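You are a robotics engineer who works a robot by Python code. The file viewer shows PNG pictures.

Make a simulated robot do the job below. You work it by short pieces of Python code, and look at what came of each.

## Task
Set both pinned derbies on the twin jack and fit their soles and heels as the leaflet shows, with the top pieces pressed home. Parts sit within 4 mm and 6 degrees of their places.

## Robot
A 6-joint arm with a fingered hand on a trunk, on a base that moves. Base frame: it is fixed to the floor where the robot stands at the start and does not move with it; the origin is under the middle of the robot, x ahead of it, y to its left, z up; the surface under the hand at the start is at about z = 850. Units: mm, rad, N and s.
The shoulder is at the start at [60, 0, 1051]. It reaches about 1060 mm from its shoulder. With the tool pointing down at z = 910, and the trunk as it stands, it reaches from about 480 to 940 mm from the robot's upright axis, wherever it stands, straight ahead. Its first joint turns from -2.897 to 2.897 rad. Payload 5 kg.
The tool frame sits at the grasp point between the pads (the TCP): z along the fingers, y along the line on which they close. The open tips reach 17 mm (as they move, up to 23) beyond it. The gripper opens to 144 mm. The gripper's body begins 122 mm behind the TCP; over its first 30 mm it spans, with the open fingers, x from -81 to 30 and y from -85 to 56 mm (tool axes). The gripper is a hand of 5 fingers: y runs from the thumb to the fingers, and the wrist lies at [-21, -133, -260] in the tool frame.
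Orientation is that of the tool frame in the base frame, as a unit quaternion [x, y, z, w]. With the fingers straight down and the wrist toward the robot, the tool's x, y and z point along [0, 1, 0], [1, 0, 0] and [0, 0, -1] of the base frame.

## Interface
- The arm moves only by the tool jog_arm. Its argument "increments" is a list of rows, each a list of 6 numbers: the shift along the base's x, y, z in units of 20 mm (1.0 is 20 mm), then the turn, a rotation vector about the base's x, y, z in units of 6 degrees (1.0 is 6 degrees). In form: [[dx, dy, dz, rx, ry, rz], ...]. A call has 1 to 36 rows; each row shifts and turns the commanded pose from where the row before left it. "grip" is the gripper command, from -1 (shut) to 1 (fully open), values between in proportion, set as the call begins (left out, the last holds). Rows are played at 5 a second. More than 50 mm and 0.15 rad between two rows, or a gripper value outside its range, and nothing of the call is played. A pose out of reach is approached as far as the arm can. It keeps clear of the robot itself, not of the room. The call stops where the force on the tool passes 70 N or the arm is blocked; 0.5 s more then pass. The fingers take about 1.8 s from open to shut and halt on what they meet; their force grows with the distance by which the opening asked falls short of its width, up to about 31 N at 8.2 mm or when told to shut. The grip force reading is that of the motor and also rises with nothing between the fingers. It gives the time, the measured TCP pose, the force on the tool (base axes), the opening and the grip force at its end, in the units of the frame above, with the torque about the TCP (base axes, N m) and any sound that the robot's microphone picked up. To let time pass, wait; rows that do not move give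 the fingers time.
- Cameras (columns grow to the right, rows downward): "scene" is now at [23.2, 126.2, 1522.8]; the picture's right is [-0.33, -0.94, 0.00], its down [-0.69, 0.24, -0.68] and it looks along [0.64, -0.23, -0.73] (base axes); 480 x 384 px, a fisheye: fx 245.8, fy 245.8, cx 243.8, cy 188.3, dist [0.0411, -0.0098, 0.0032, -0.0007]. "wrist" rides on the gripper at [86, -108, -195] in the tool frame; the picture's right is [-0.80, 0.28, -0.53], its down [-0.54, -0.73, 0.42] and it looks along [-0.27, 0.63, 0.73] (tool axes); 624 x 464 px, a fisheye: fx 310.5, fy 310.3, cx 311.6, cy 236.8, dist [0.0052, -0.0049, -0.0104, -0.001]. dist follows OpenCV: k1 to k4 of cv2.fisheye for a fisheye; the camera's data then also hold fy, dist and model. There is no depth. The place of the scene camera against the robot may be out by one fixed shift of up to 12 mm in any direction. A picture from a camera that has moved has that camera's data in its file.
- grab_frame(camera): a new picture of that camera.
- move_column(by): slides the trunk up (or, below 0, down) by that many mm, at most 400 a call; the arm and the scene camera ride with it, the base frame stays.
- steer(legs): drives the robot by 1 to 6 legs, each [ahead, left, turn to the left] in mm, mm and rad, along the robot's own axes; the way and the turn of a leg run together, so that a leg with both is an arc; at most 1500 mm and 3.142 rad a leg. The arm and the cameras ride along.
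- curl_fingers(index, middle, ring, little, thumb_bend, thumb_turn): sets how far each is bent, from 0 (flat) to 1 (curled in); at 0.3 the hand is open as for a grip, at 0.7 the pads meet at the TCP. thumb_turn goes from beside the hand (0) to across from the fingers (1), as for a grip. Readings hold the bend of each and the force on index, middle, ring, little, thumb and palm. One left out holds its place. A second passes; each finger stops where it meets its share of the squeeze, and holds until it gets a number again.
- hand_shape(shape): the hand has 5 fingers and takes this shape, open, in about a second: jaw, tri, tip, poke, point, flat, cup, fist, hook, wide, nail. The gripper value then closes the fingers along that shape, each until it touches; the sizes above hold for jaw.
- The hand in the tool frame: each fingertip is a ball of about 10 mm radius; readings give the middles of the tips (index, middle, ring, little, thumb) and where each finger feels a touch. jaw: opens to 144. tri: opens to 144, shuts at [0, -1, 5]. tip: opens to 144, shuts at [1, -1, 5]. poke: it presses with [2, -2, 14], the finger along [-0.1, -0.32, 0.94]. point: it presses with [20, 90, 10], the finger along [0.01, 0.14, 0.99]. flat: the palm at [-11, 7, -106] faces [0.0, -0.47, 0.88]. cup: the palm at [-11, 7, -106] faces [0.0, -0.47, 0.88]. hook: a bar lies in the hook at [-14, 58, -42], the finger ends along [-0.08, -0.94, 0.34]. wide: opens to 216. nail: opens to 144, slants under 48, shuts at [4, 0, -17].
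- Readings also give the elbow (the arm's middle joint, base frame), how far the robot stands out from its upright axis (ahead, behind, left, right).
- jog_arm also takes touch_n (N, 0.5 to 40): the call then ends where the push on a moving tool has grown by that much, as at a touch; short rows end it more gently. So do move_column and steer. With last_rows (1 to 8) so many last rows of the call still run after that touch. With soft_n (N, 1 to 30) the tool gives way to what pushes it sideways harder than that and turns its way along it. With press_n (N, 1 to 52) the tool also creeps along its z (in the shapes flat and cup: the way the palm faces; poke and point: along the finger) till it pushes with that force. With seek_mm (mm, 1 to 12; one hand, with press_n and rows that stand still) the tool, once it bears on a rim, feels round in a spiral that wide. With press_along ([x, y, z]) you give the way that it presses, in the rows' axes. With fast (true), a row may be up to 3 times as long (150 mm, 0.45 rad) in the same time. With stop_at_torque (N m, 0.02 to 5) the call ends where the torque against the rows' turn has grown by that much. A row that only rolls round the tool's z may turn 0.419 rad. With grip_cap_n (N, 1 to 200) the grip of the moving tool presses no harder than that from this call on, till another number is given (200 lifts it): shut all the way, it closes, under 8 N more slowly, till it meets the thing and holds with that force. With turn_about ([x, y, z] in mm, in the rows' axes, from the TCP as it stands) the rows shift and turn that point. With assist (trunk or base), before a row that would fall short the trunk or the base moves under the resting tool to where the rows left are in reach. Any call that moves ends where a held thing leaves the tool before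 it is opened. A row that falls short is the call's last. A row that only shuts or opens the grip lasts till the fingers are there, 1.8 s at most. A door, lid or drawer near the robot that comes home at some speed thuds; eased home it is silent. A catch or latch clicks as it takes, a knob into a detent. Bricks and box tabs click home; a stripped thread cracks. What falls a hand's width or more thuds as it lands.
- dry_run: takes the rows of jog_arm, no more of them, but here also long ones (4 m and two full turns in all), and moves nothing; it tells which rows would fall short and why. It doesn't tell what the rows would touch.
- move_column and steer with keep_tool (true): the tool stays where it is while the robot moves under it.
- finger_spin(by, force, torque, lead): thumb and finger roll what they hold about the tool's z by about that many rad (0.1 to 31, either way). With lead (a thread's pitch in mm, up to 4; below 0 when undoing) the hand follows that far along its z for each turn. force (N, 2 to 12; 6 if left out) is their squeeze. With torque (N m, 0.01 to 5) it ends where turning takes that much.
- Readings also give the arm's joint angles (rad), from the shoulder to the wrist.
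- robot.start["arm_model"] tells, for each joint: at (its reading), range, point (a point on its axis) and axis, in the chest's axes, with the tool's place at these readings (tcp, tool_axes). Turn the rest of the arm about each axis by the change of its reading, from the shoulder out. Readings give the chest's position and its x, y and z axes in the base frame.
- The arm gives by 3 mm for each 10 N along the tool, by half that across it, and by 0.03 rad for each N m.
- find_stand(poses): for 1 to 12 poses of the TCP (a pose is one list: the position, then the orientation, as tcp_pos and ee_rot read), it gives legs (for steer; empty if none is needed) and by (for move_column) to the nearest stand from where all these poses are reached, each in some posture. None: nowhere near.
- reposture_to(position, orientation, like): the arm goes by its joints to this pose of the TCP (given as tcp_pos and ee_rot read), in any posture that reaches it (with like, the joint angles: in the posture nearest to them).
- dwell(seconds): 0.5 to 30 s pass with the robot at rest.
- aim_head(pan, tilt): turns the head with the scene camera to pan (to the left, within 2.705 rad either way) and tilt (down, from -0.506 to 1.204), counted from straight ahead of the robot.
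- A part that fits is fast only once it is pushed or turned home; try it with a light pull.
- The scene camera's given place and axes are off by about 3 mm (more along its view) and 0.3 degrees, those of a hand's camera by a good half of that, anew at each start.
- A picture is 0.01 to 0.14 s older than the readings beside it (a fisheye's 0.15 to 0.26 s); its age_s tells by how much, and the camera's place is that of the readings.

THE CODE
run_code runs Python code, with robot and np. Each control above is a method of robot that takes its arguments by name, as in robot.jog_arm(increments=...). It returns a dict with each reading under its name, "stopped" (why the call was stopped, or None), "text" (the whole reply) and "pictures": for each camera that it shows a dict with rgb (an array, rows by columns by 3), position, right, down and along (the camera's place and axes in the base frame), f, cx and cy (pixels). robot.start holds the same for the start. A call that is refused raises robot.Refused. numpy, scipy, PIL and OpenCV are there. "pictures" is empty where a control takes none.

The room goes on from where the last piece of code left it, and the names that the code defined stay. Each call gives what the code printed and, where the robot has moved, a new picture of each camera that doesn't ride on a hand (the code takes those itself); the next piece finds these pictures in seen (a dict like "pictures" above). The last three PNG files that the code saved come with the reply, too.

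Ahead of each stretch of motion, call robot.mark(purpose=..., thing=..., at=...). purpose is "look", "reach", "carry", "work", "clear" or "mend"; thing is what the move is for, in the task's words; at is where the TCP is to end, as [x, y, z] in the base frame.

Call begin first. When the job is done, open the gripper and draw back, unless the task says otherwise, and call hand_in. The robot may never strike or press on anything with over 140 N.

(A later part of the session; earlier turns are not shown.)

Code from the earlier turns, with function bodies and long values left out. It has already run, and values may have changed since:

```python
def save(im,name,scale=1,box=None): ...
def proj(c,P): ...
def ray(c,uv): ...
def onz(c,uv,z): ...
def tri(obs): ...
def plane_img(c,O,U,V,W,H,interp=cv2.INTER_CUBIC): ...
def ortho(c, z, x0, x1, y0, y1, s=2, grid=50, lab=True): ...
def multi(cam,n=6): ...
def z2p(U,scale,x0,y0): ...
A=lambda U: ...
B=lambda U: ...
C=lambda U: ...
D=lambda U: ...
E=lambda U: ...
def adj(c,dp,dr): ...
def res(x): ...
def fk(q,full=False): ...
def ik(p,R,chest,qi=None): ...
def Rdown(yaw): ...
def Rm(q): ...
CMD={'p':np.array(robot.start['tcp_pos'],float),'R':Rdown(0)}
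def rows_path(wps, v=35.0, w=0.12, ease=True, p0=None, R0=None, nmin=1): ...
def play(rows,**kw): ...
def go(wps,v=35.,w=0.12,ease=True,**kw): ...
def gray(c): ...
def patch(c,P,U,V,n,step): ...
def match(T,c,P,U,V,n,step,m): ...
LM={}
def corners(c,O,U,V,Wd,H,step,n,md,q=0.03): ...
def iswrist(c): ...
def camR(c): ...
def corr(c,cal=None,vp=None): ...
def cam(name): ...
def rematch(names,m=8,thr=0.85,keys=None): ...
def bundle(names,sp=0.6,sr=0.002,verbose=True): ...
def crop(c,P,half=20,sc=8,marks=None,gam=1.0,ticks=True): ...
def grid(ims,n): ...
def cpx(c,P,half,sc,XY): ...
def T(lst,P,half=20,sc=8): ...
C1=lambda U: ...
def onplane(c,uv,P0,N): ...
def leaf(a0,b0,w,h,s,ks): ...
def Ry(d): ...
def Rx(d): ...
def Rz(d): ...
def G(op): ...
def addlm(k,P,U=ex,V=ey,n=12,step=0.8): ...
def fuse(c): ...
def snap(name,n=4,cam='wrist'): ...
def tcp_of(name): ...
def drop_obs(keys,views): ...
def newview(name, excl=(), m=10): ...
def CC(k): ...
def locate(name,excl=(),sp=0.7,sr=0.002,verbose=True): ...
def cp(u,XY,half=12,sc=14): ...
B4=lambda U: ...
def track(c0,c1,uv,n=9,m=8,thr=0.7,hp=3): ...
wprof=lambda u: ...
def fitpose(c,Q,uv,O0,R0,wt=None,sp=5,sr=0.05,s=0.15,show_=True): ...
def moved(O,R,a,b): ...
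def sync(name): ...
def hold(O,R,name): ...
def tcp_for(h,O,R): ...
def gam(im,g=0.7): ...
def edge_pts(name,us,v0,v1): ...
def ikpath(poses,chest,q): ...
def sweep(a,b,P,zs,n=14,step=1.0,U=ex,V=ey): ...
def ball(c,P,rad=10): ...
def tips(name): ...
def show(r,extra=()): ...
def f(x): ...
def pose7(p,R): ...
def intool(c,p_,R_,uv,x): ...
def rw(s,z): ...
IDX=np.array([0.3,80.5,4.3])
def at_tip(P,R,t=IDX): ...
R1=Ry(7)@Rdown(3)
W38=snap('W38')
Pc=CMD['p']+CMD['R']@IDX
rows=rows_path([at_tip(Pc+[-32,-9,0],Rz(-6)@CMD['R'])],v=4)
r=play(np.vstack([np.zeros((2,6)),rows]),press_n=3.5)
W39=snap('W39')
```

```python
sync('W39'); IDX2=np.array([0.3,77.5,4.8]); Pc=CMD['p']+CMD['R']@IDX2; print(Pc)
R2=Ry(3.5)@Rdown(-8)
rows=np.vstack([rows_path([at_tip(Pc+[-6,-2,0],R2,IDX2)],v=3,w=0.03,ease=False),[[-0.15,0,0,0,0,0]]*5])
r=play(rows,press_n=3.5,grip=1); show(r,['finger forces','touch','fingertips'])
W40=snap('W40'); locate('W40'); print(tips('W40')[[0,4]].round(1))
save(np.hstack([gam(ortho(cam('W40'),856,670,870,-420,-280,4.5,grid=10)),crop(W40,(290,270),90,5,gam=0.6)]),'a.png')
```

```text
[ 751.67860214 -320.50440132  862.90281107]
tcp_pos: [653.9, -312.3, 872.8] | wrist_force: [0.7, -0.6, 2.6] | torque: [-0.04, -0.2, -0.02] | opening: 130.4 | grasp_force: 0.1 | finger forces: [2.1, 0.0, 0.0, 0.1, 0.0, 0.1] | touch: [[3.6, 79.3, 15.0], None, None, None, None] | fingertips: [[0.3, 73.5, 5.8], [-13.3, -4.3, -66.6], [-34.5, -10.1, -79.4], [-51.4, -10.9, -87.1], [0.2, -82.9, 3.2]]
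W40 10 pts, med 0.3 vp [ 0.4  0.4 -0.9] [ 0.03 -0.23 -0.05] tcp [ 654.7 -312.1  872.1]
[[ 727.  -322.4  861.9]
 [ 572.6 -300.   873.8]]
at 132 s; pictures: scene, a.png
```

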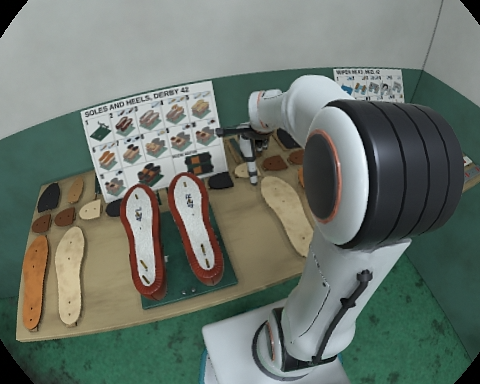

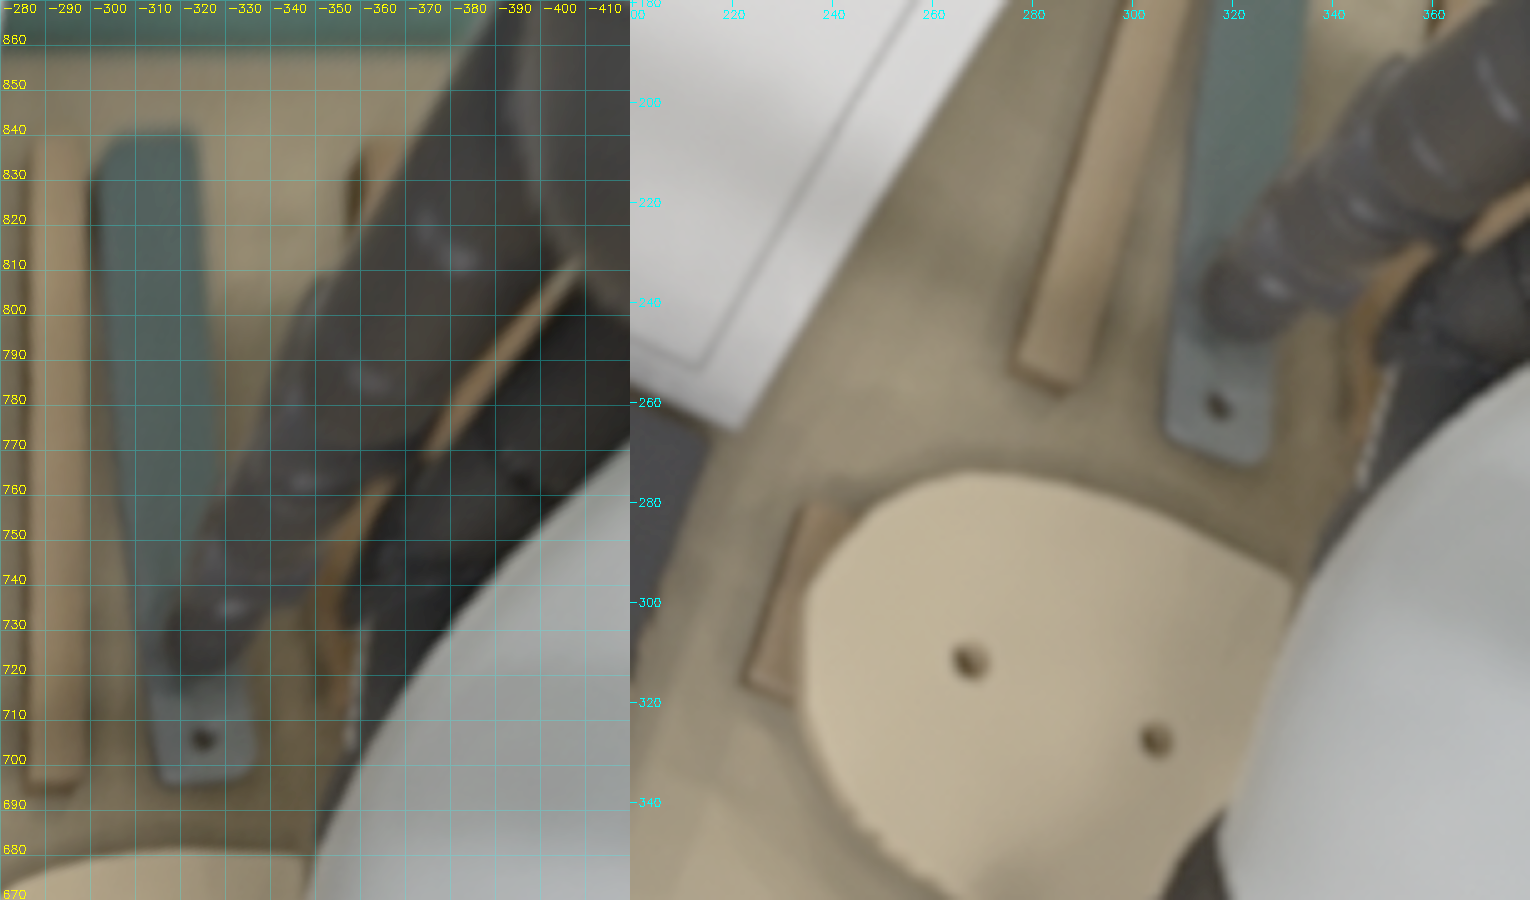

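```python
c=cam('W15'); save(np.hstack([gam(ortho(cam(k),864,690,870,-420,-330,4,grid=10)) for k in('W15','W16','W10')]),'b.png')
sync('W40'); R3=Ry(7)@Rdown(-2); IDX2=np.array([0.3,78,4.8])
robot.mark(purpose='mend',thing='right filler',at=[650,-371,882])
r=go([(CMD['p']+[0,0,12],Ry(5)@Rdown(-7)),at_tip([700,-365,884],R3,IDX2),at_tip([695,-373,877],R3,IDX2),at_tip([695,-373,867.5],R3,IDX2)],v=16,grip=1); show(r,['fingertips'])
W41=snap('W41'); locate('W41'); print(tips('W41')[[0,4]].round(1))
save(np.hstack([gam(ortho(cam('W41'),862,670,870,-420,-280,4.5,grid=10)),crop(W41,(290,250),90,5,gam=0.6)]),'a.png')
```

```text
tcp_pos: [617.8, -371.0, 881.3] | wrist_force: [0.8, 0.2, -0.3] | torque: [0.02, 0.02, 0.0] | opening: 131.1 | grasp_force: 0.0 | fingertips: [[1.2, 80.3, 4.5], [-13.3, -4.3, -66.6], [-34.5, -10.1, -79.4], [-51.4, -10.9, -87.1], [0.2, -82.9, 3.2]]
W41 9 pts, med 1.48 vp [1.4 0.9 0.2] [-0.04 -0.14  0.14] tcp [ 618.7 -370.3  881.5]
[[ 697.7 -371.8  866.5]
 [ 536.2 -367.4  889.1]]
at 136 s; pictures: scene, b.png, a.png
```

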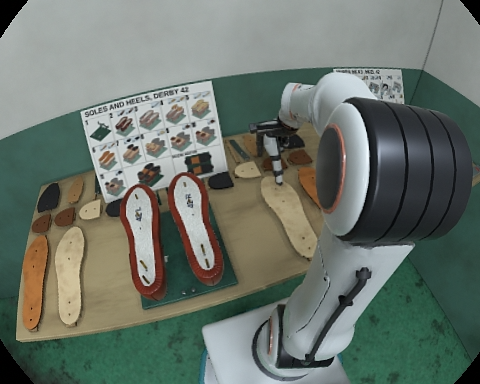

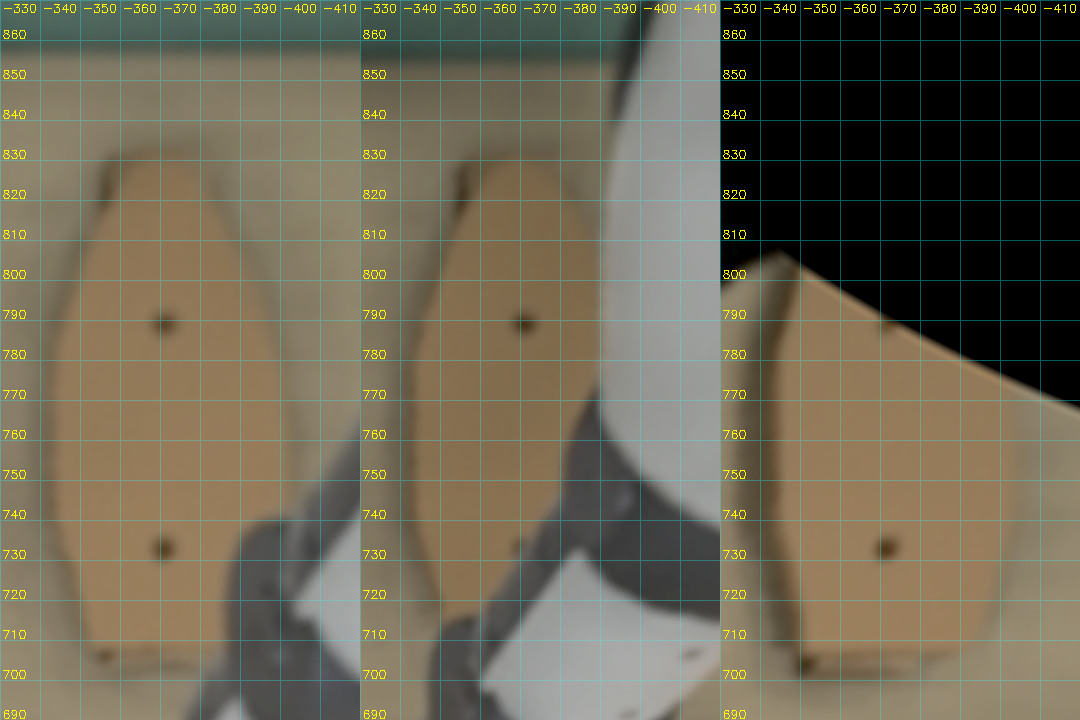

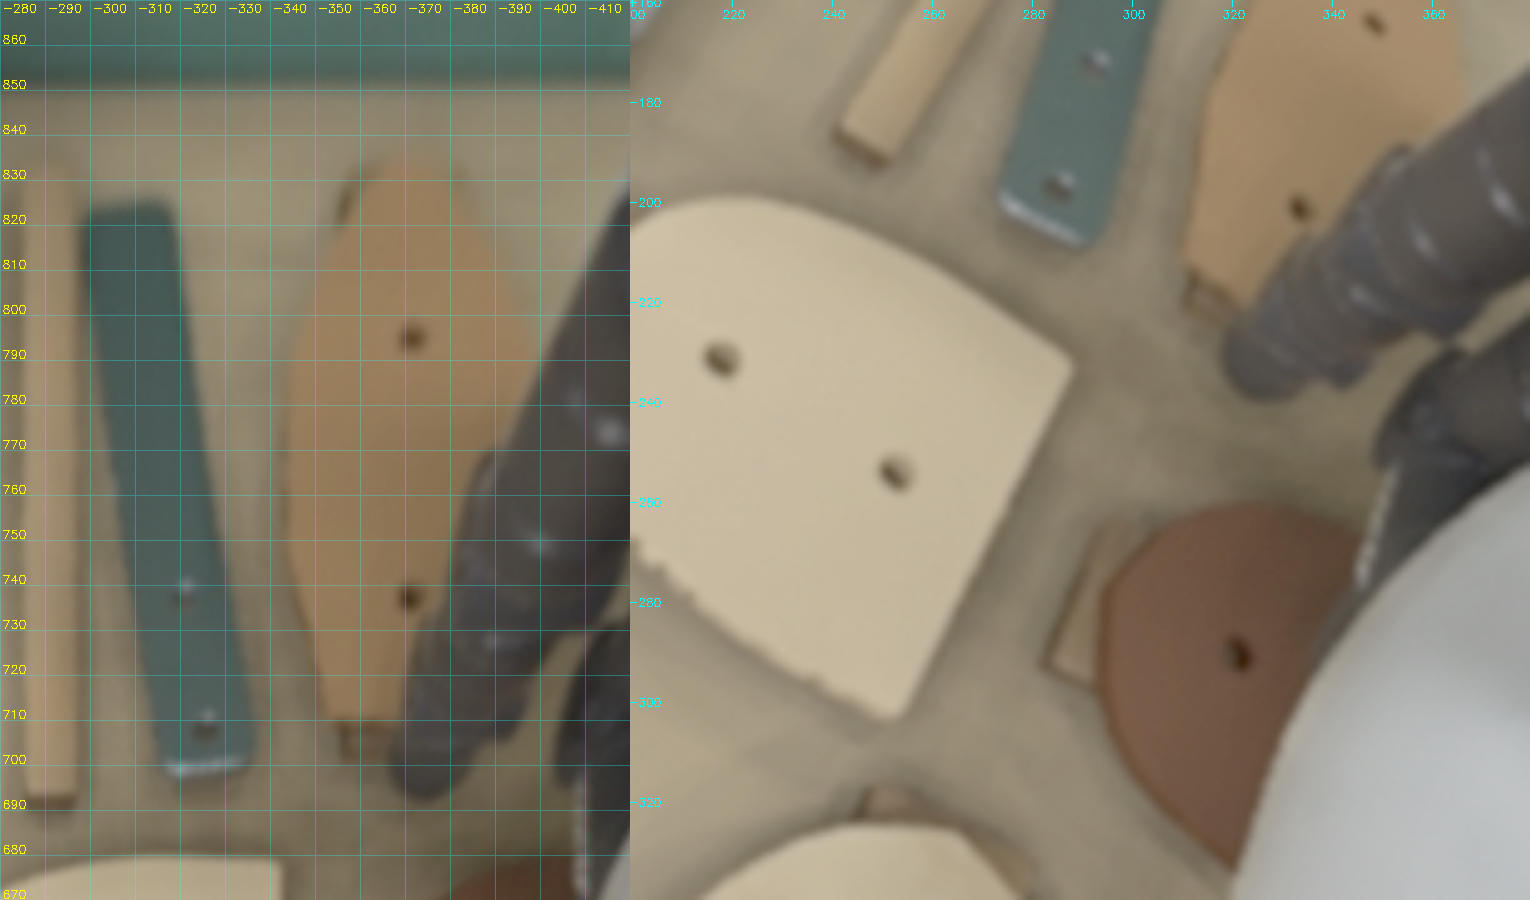

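```python
for k in('Rf2','Rs3','Rs4'): LM[k]['gone']=True
r=play([[0.15,-0.02,-0.02,0,0,0]]+[[0.22,0,0,0,0,0]]*6+[[0.15,0,0,0,0,0]],touch_n=4); show(r,['finger forces','touch'])
r=play([[-0.2,0.1,0.3,0,0,0],[-0.2,0.3,0.5,0,0,0]]); show(r)
W42=snap('W42'); locate('W42')
save(np.hstack([gam(ortho(cam('W42'),860,670,870,-420,-280,4.5,grid=10)),crop(W42,(290,250),90,5,gam=0.6)]),'a.png')
```

```text
tcp_pos: [650.0, -371.5, 881.0] | wrist_force: [0.3, 0.4, 1.3] | torque: [0.0, -0.05, -0.05] | opening: 138.5 | grasp_force: 0.1 | finger forces: [0.8, 0.0, 0.0, 0.0, 0.0, 0.1] | touch: [[0.5, 84.2, 11.8], None, None, None, None]
tcp_pos: [639.6, -362.8, 896.4] | wrist_force: [-0.6, 0.0, -0.4] | torque: [0.0, 0.01, -0.01] | opening: 138.5 | grasp_force: 0.0
W42 11 pts, med 0.45 vp [ 2.1  0.4 -0.3] [ 0.01 -0.17  0.06] tcp [ 642.2 -363.4  895.7]
at 141 s; pictures: scene, a.png
```

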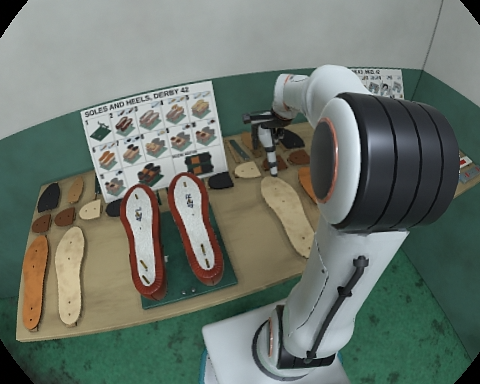

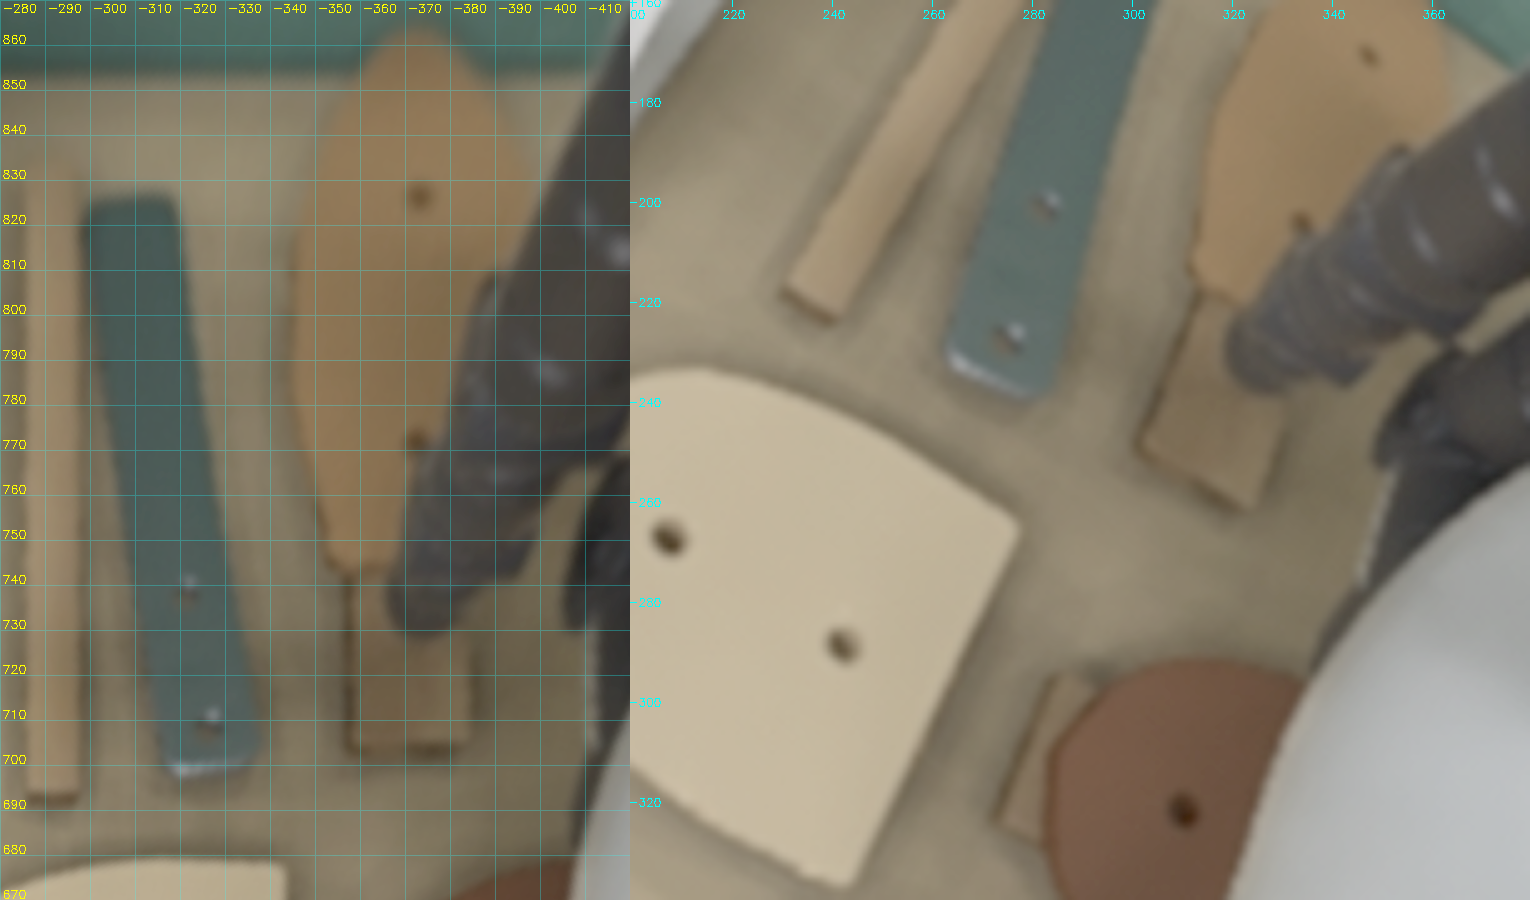

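```python
sync('W42'); CMD['p']=CMD['p']-[1,0,0]
robot.mark(purpose='reach',thing='right shank',at=[726,-325,846])
rows=rows_path([([668,-352,905],Ry(4)@Rdown(22)),([712,-333,895],Rdown(72)),([726.5,-325,868],Rdown(93))],v=25,w=0.14)
print(robot.dry_run(increments=rows.tolist())['text'].split('\n')[0])
r=play(rows,grip=G(27)); show(r,['fingertips'])
W43=snap('W43'); locate('W43'); print(tips('W43')[[0,4]].round(1))
save(np.hstack([gam(ortho(cam('W43'),859,680,800,-380,-280,6,grid=10)),crop(W43,(290,310),60,6,gam=0.6)]),'a.png')
```

```text
every row is in reach
tcp_pos: [725.4, -324.8, 868.5] | wrist_force: [-0.5, -0.4, -0.7] | torque: [0.0, 0.0, 0.04] | opening: 28.3 | grasp_force: 0.0 | fingertips: [[3.1, 24.2, -16.1], [-11.9, -6.8, -66.5], [-34.5, -10.3, -78.3], [-51.2, -10.4, -87.5], [2.8, -24.4, -17.8]]
W43 42 pts, med 0.15 vp [-0.8  1.2  0.9] [ 0.21 -0.21  0.02] tcp [ 725.6 -325.3  868.9]
[[ 721.3 -301.2  884.9]
 [ 723.9 -349.7  886.9]]
at 145 s; pictures: scene, a.png
```

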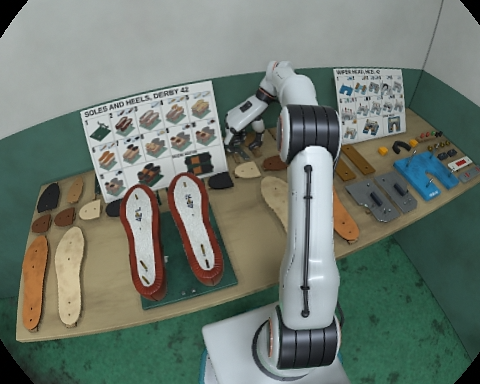

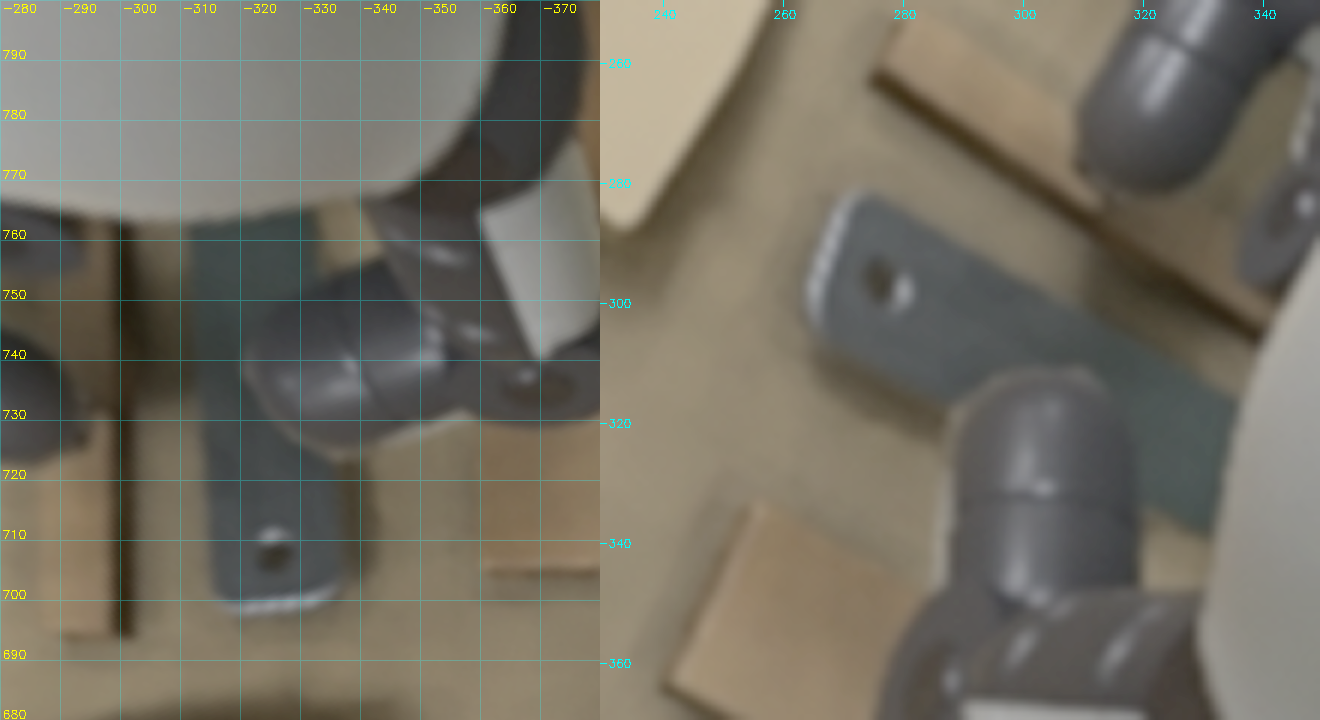

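```python
sync('W43')
r=play([[0.02,0.02,-0.35,0,0,0],[0.01,0.01,-0.3,0,0,0],[0,0,-0.2,0,0,0]],grip=G(22)); 
r=play([[0,0,-0.06,0,0,0]]*8,touch_n=2.5); show(r,['finger forces','touch','fingertips'])
W44=snap('W44'); locate('W44'); print(tips('W44')[[0,4]].round(1))
save(np.hstack([gam(ortho(cam('W44'),859,680,800,-380,-280,6,grid=10)),crop(W44,(300,310),60,6,gam=0.6)]),'a.png')
```

```text
stopped: stopped in row 3: the force on the tool changed by as much as was asked; the commanded pose now lies on the row's line, as far along as the tool got | tcp_pos: [725.8, -324.1, 852.5] | wrist_force: [-0.2, 0.5, -0.4] | torque: [0.01, -0.02, 0.0] | opening: 21.6 | grasp_force: 0.1 | finger forces: [0.8, 0.0, 0.1, 0.0, 0.0, 0.0] | touch: [[7.5, 27.1, -5.5], None, None, None, None] | fingertips: [[2.6, 21.4, -16.1], [-11.8, -5.0, -66.5], [-35.2, -10.2, -79.2], [-50.8, -12.0, -87.8], [2.8, -22.8, -16.6]]
W44 40 pts, med 0.15 vp [-1.   0.6 -0.6] [ 0.03 -0.06 -0.18] tcp [ 725.6 -324.3  850.9]
[[ 722.  -303.   866.9]
 [ 724.  -347.2  867.6]]
at 147 s; pictures: scene, a.png
```

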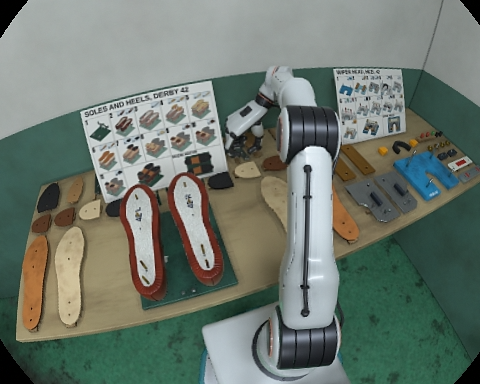

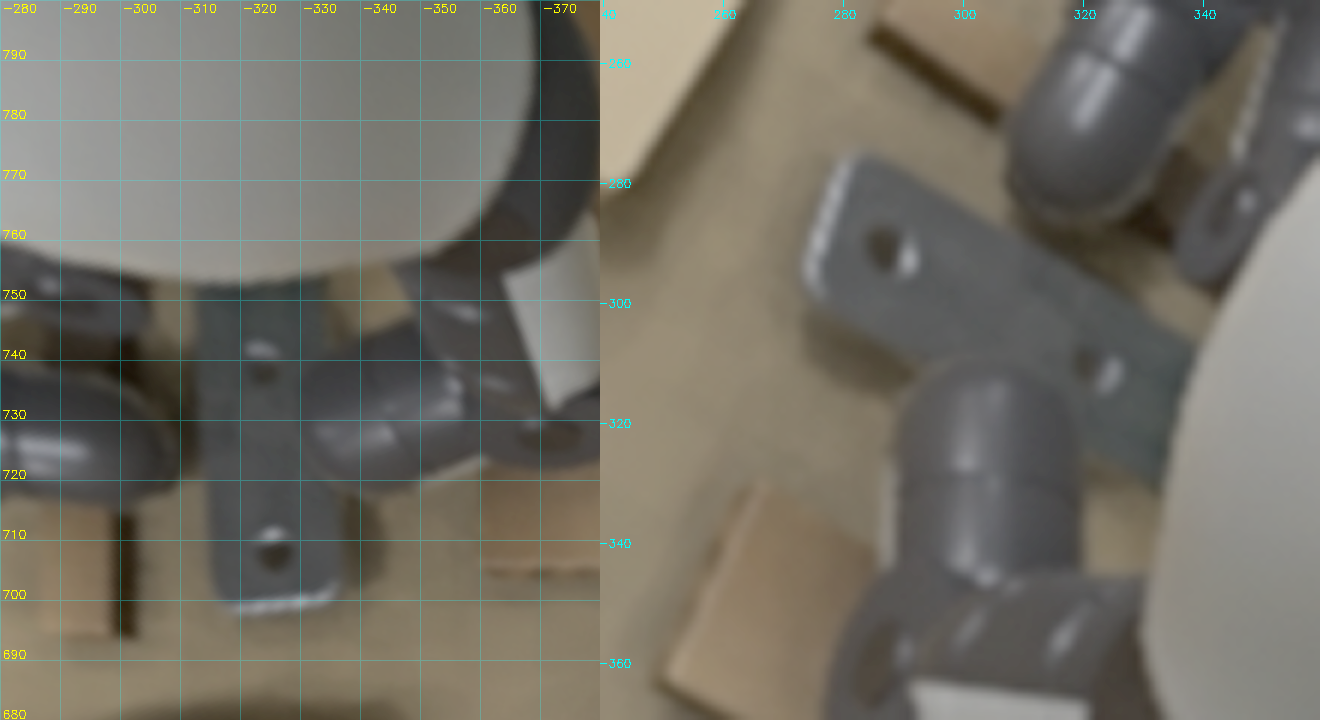

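```python
r=play([[0,-0.02,-0.06,0,0,0],[0,-0.02,-0.05,0,0,0]]+[[0,0,-0.04,0,0,0]]*3+[[0]*6]*2,grip=G(15.5),grip_cap_n=7); show(r,['finger forces','touch','fingertips','mean force'])
W45=snap('W45'); locate('W45'); print(tips('W45')[[0,4]].round(1))
save(np.hstack([gam(ortho(cam('W45'),859,680,800,-380,-280,6,grid=10)),crop(W45,(300,310),60,6,gam=0.6)]),'a.png')
```

```text
tcp_pos: [726.0, -325.3, 847.1] | wrist_force: [-0.6, -2.4, 3.5] | torque: [0.11, 0.02, -0.02] | opening: 15.3 | grasp_force: 0.0 | finger forces: [4.6, 0.0, 0.1, 0.1, 0.0, 0.0] | touch: [[2.8, 28.0, -9.6], None, None, None, None] | fingertips: [[4.0, 17.0, -16.7], [-12.2, -6.5, -67.1], [-35.2, -10.2, -79.2], [-50.8, -12.0, -87.8], [2.9, -19.2, -17.6]] | mean force: [0.95, -1.86, 3.51]
W45 38 pts, med 0.17 vp [0.1 0.2 0.2] [ 0.04 -0.15 -0.06] tcp [ 725.9 -326.1  847.3]
[[ 721.1 -309.3  864. ]
 [ 724.  -345.4  865. ]]
at 149 s; pictures: scene, a.png
```

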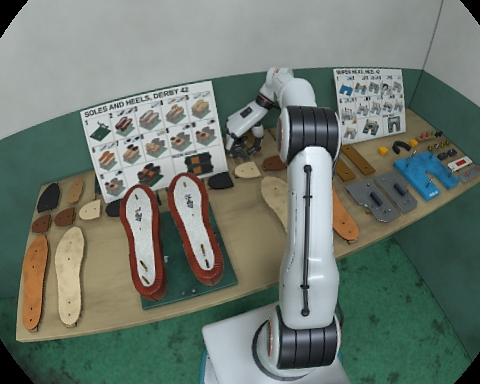

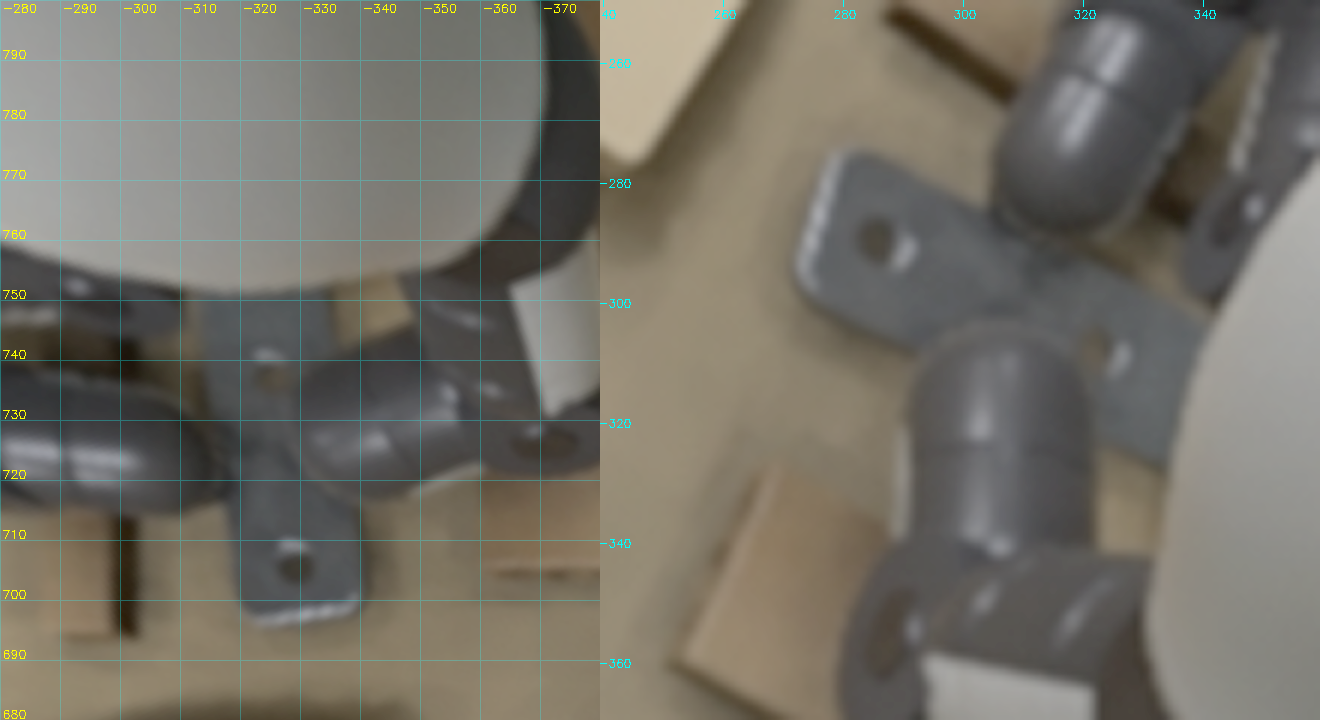

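```python
r=play([[0,-0.04,-0.06,0,0,0],[0,-0.04,-0.07,0,0,0],[0,0,-0.03,0,0,0],[0]*6]); show(r,['finger forces','touch'])
r=play([[0,0,-0.04,0,0,0]]+[[0]*6]*4,grip=-1,grip_cap_n=7); show(r,['finger forces','touch','fingertips','mean force'])
W46=snap('W46'); locate('W46'); print(tips('W46')[[0,4]].round(1))
save(np.hstack([gam(ortho(cam('W46'),859,680,800,-380,-280,6,grid=10)),crop(W46,(300,310),60,6,gam=0.6)]),'a.png')
```

```text
tcp_pos: [725.0, -326.8, 848.6] | wrist_force: [-0.3, -2.5, 10.4] | torque: [0.32, 0.05, 0.02] | opening: 15.7 | grasp_force: 0.1 | finger forces: [10.2, 0.1, 0.0, 0.1, 0.1, 0.0] | touch: [[2.8, 28.9, -9.9], None, None, None, None]
tcp_pos: [727.4, -325.1, 846.8] | wrist_force: [1.6, 1.8, 6.4] | torque: [0.18, 0.12, -0.07] | opening: 0.3 | grasp_force: 6.8 | finger forces: [7.3, 0.0, 0.0, 0.0, 0.1, 0.0] | touch: [[3.1, 32.0, -13.6], None, None, None, None] | fingertips: [[5.5, 7.6, -17.4], [-12.5, -5.5, -79.9], [-35.0, -9.6, -90.2], [-51.1, -9.4, -98.0], [2.8, -9.2, -19.6]] | mean force: [1.65, 1.85, 6.65]
W46 39 pts, med 0.18 vp [-1.5  0.4 -0.9] [ 0.06 -0.12 -0.12] tcp [ 726.1 -325.5  845.6]
[[ 720.3 -318.2  863. ]
 [ 723.7 -334.8  865.1]]
at 152 s; pictures: scene, a.png
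```

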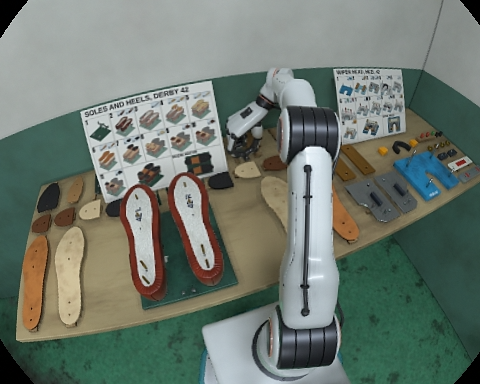

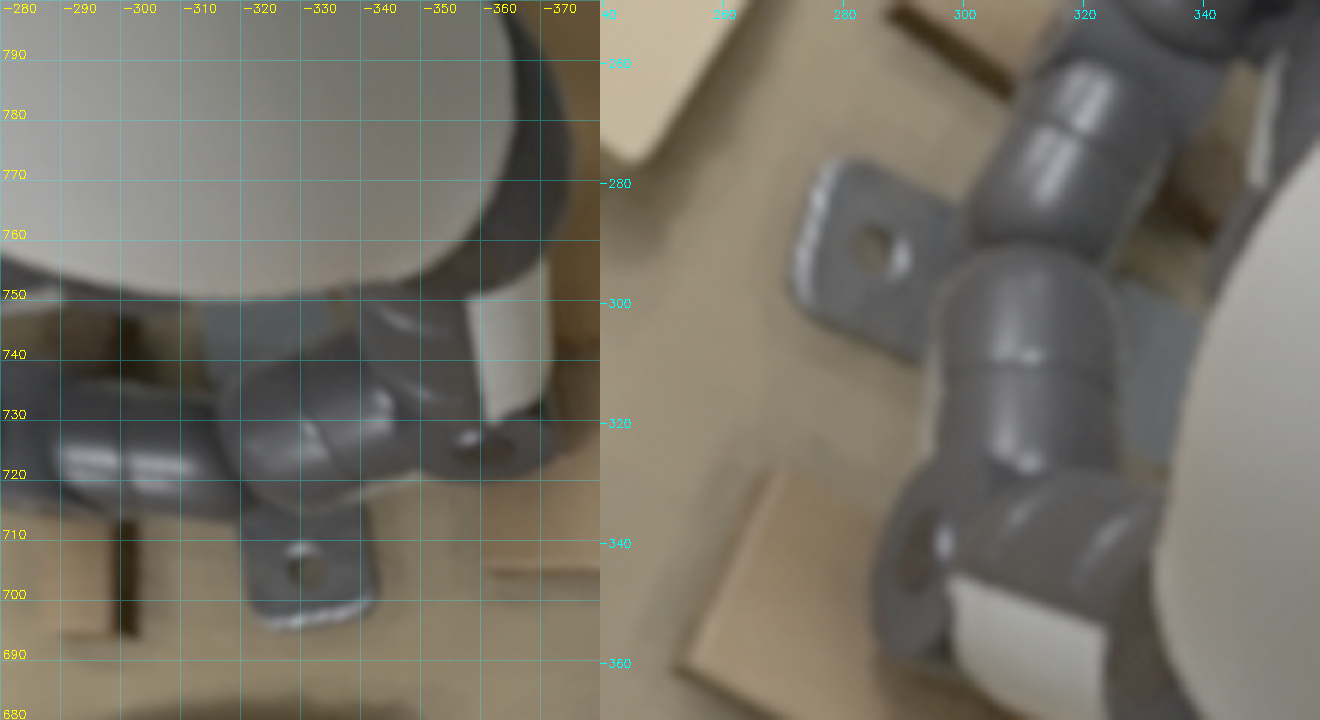

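```python
sync('W46')
robot.mark(purpose='mend',thing='right shank',at=[772,-320,864])
rows=rows_path([([726,-327,872],Rdown(92)),([732,-328,897],Rdown(70)),([750,-325,900],Rdown(30)),([768,-320,888],Rdown(7))],v=22,w=0.14)
r=play(rows[:7]); r=play(rows[7:],grip=G(141),grip_cap_n=200); show(r,['fingertips'])
W47=snap('W47'); locate('W47'); print(tips('W47')[[0,4]].round(1))
save(np.hstack([gam(ortho(cam('W47'),z,670,870,-370,-280,5,grid=10)) for z in(853.7,860.7)]),'a.png')
```

```text
tcp_pos: [768.2, -320.7, 886.2] | wrist_force: [-0.9, -0.3, -0.4] | torque: [0.0, 0.03, -0.02] | opening: 132.3 | grasp_force: 0.1 | fingertips: [[0.1, 80.1, 4.4], [-12.6, -6.5, -66.8], [-35.2, -10.0, -77.9], [-51.1, -12.5, -88.1], [1.2, -81.3, 4.0]]
W47 11 pts, med 0.18 vp [ 1.1  0.7 -0.6] [ 0.05 -0.12  0.1 ] tcp [ 769.7 -320.4  885.4]
[[ 849.1 -309.7  881. ]
 [ 688.9 -329.9  881.3]]
at 158 s; pictures: scene, a.png
```

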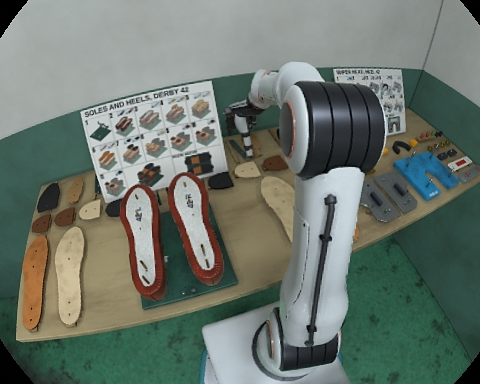

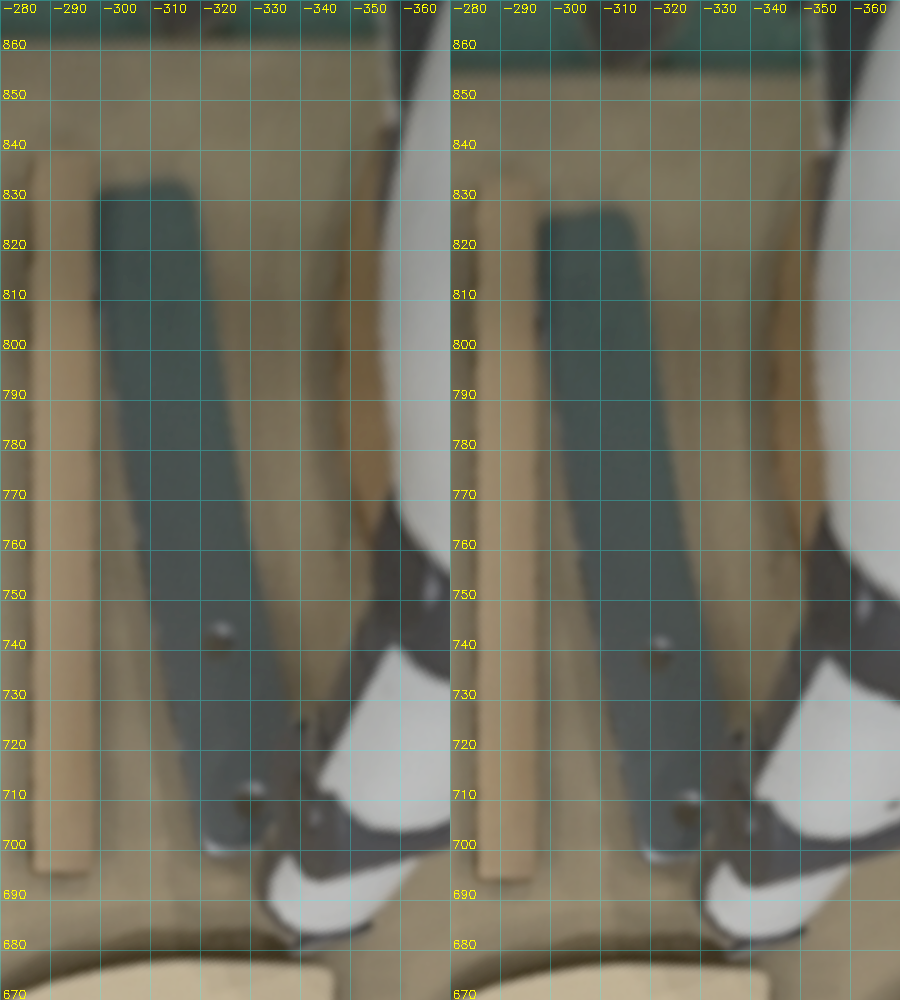

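```python
sync('W47'); R4=Ry(-0.45)@Rdown(8); THB=np.array([0.3,-81,3.0])
r=go([at_tip([690,-330,874],R4,THB),at_tip([690.3,-330.2,868.3],R4,THB)],v=6)
def rx(s,z): return [s/20,0,z/20,0,0,0]
r=play([rx(2.3,0),rx(2.4,0),rx(2.3,0),rx(0,0),rx(-2.5,0),rx(-2,-1.5),rx(0,-2.2),rx(0,0),rx(2,0),rx(2,0),rx(0,0)]); show(r,['finger forces','touch'])
W48=snap('W48'); locate('W48'); print(tips('W48')[[0,4]].round(1))
save(np.hstack([gam(ortho(cam(k),856,680,870,-350,-280,5.5,grid=10)) for k in('W47','W48')]),'a.png')
```

```text
tcp_pos: [776.0, -320.3, 867.6] | wrist_force: [0.7, 0.1, 0.6] | torque: [0.01, 0.01, 0.02] | opening: 132.3 | grasp_force: 0.0 | finger forces: [0.0, 0.0, 0.0, 0.0, 0.1, 0.0]
W48 8 pts, med 0.21 vp [0.3 1.4 0.8] [ 0.06  0.04 -0.03] tcp [ 776.  -319.5  868. ]
[[ 855.3 -308.3  863.6]
 [ 695.3 -329.6  864. ]]
at 165 s; pictures: scene, a.png
```

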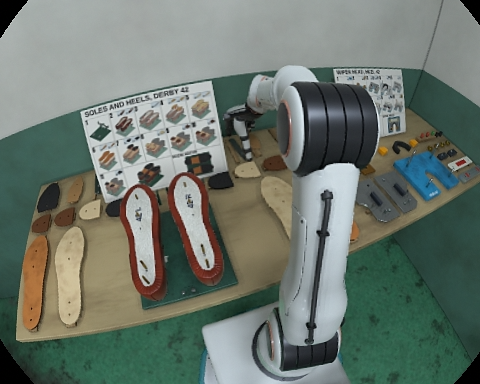

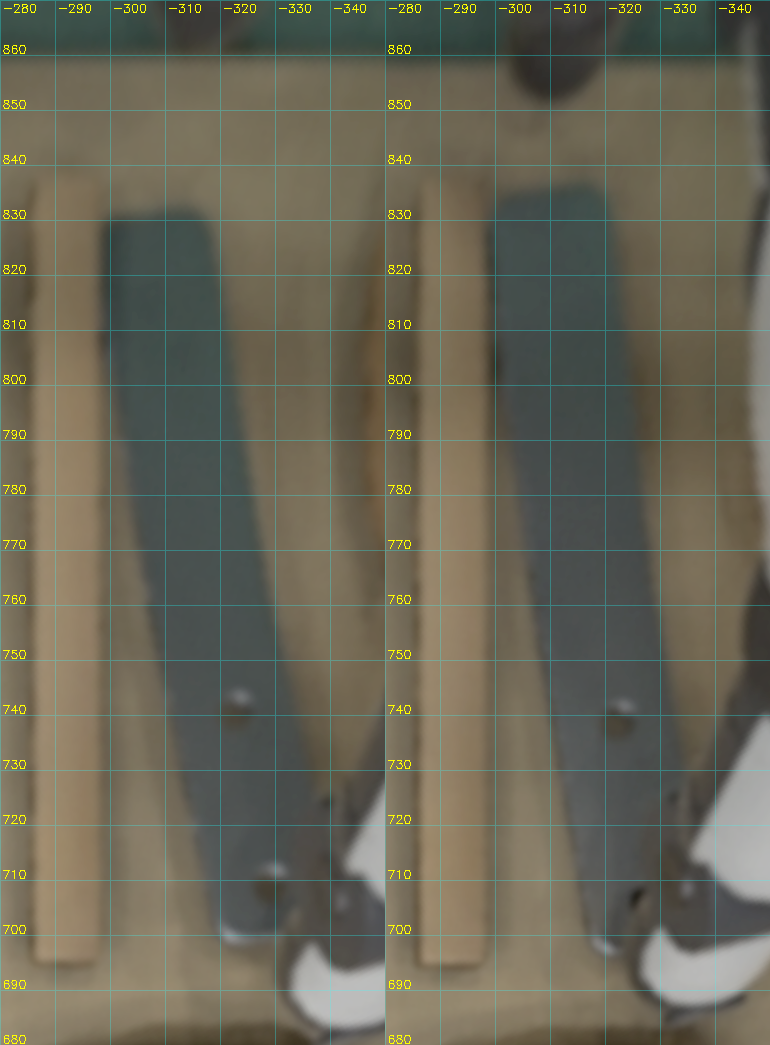

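```python
sync('W48'); TH90=np.array([0,-54,3.3]); R5=Rdown(-5.5)
robot.mark(purpose='mend',thing='right shank',at=[767,-322,868])
r=go([(CMD['p']+[0,0,14],CMD['R'])],v=8,ease=False)
r=go([at_tip([714.5,-326.5,879],R5,TH90)],v=8,w=0.08,grip=G(87)); show(r,['fingertips'])
W49=snap('W49'); locate('W49'); print(tips('W49')[[0,4]].round(1))
save(np.hstack([gam(ortho(cam('W49'),z,670,870,-370,-280,5,grid=10)) for z in(853.7,860.7)]),'a.png')
```

```text
tcp_pos: [768.1, -332.6, 883.3] | wrist_force: [-0.3, 0.9, -0.5] | torque: [0.01, 0.01, -0.05] | opening: 81.6 | grasp_force: 0.1 | fingertips: [[0.1, 50.2, 6.2], [-12.8, -6.0, -68.3], [-35.3, -9.0, -79.7], [-51.1, -12.5, -88.1], [1.6, -51.7, 4.0]]
W49 6 pts, med 0.29 vp [ 0.7  1.7 -0.6] [ 0.04 -0.1  -0.1 ] tcp [ 768.9 -331.4  882.1]
[[ 818.9 -336.3  876.1]
 [ 717.7 -324.7  877.9]]
at 168 s; pictures: scene, a.png
```

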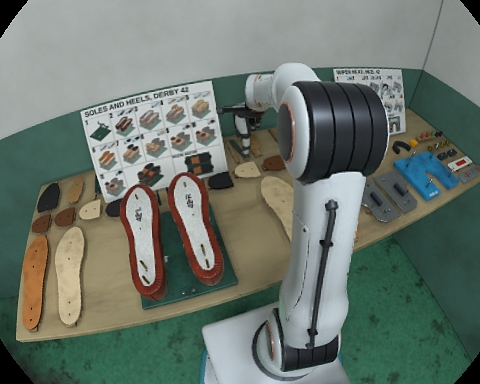

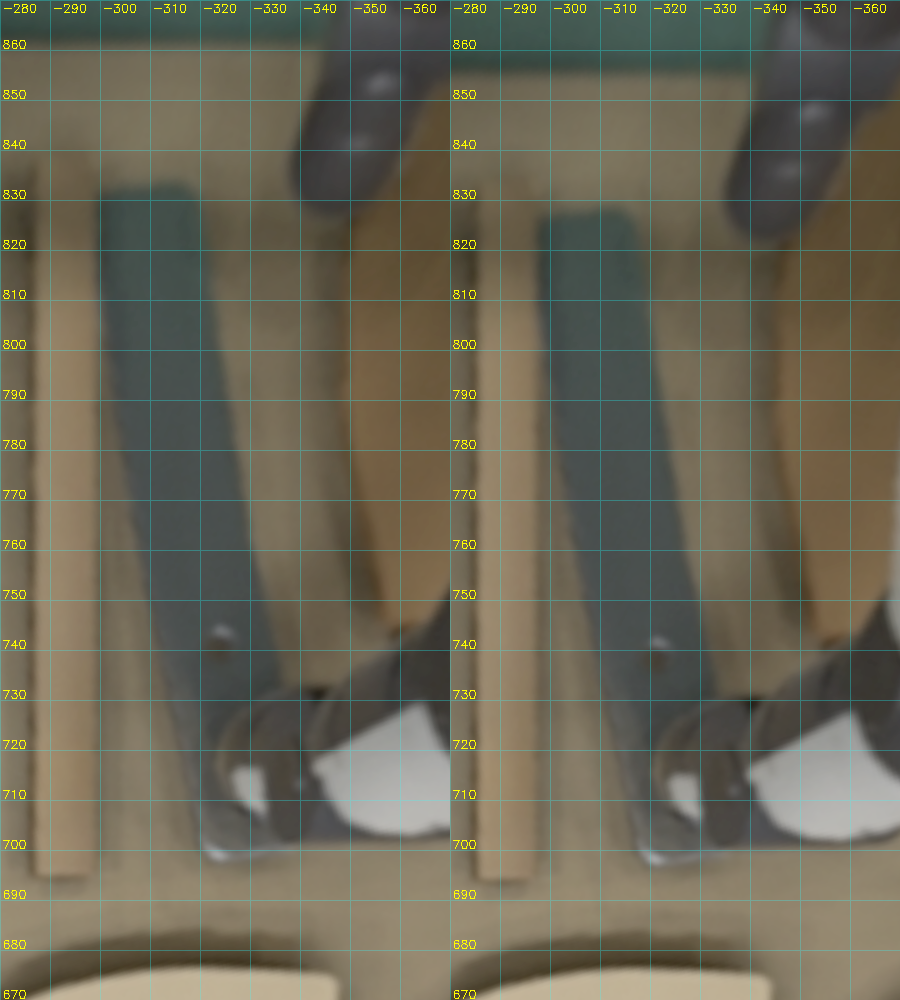

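```python
import inspect
cS=snap('S50',cam='scene')
save(cS,'s.png',2.2)
c=cam('W49')
save(c,'w.png',1.8)
save(ortho(c,853,660,870,-400,-250,s=5,grid=20),'o.png')
```

```text
at 168 s; pictures: s.png, w.png, o.png
```

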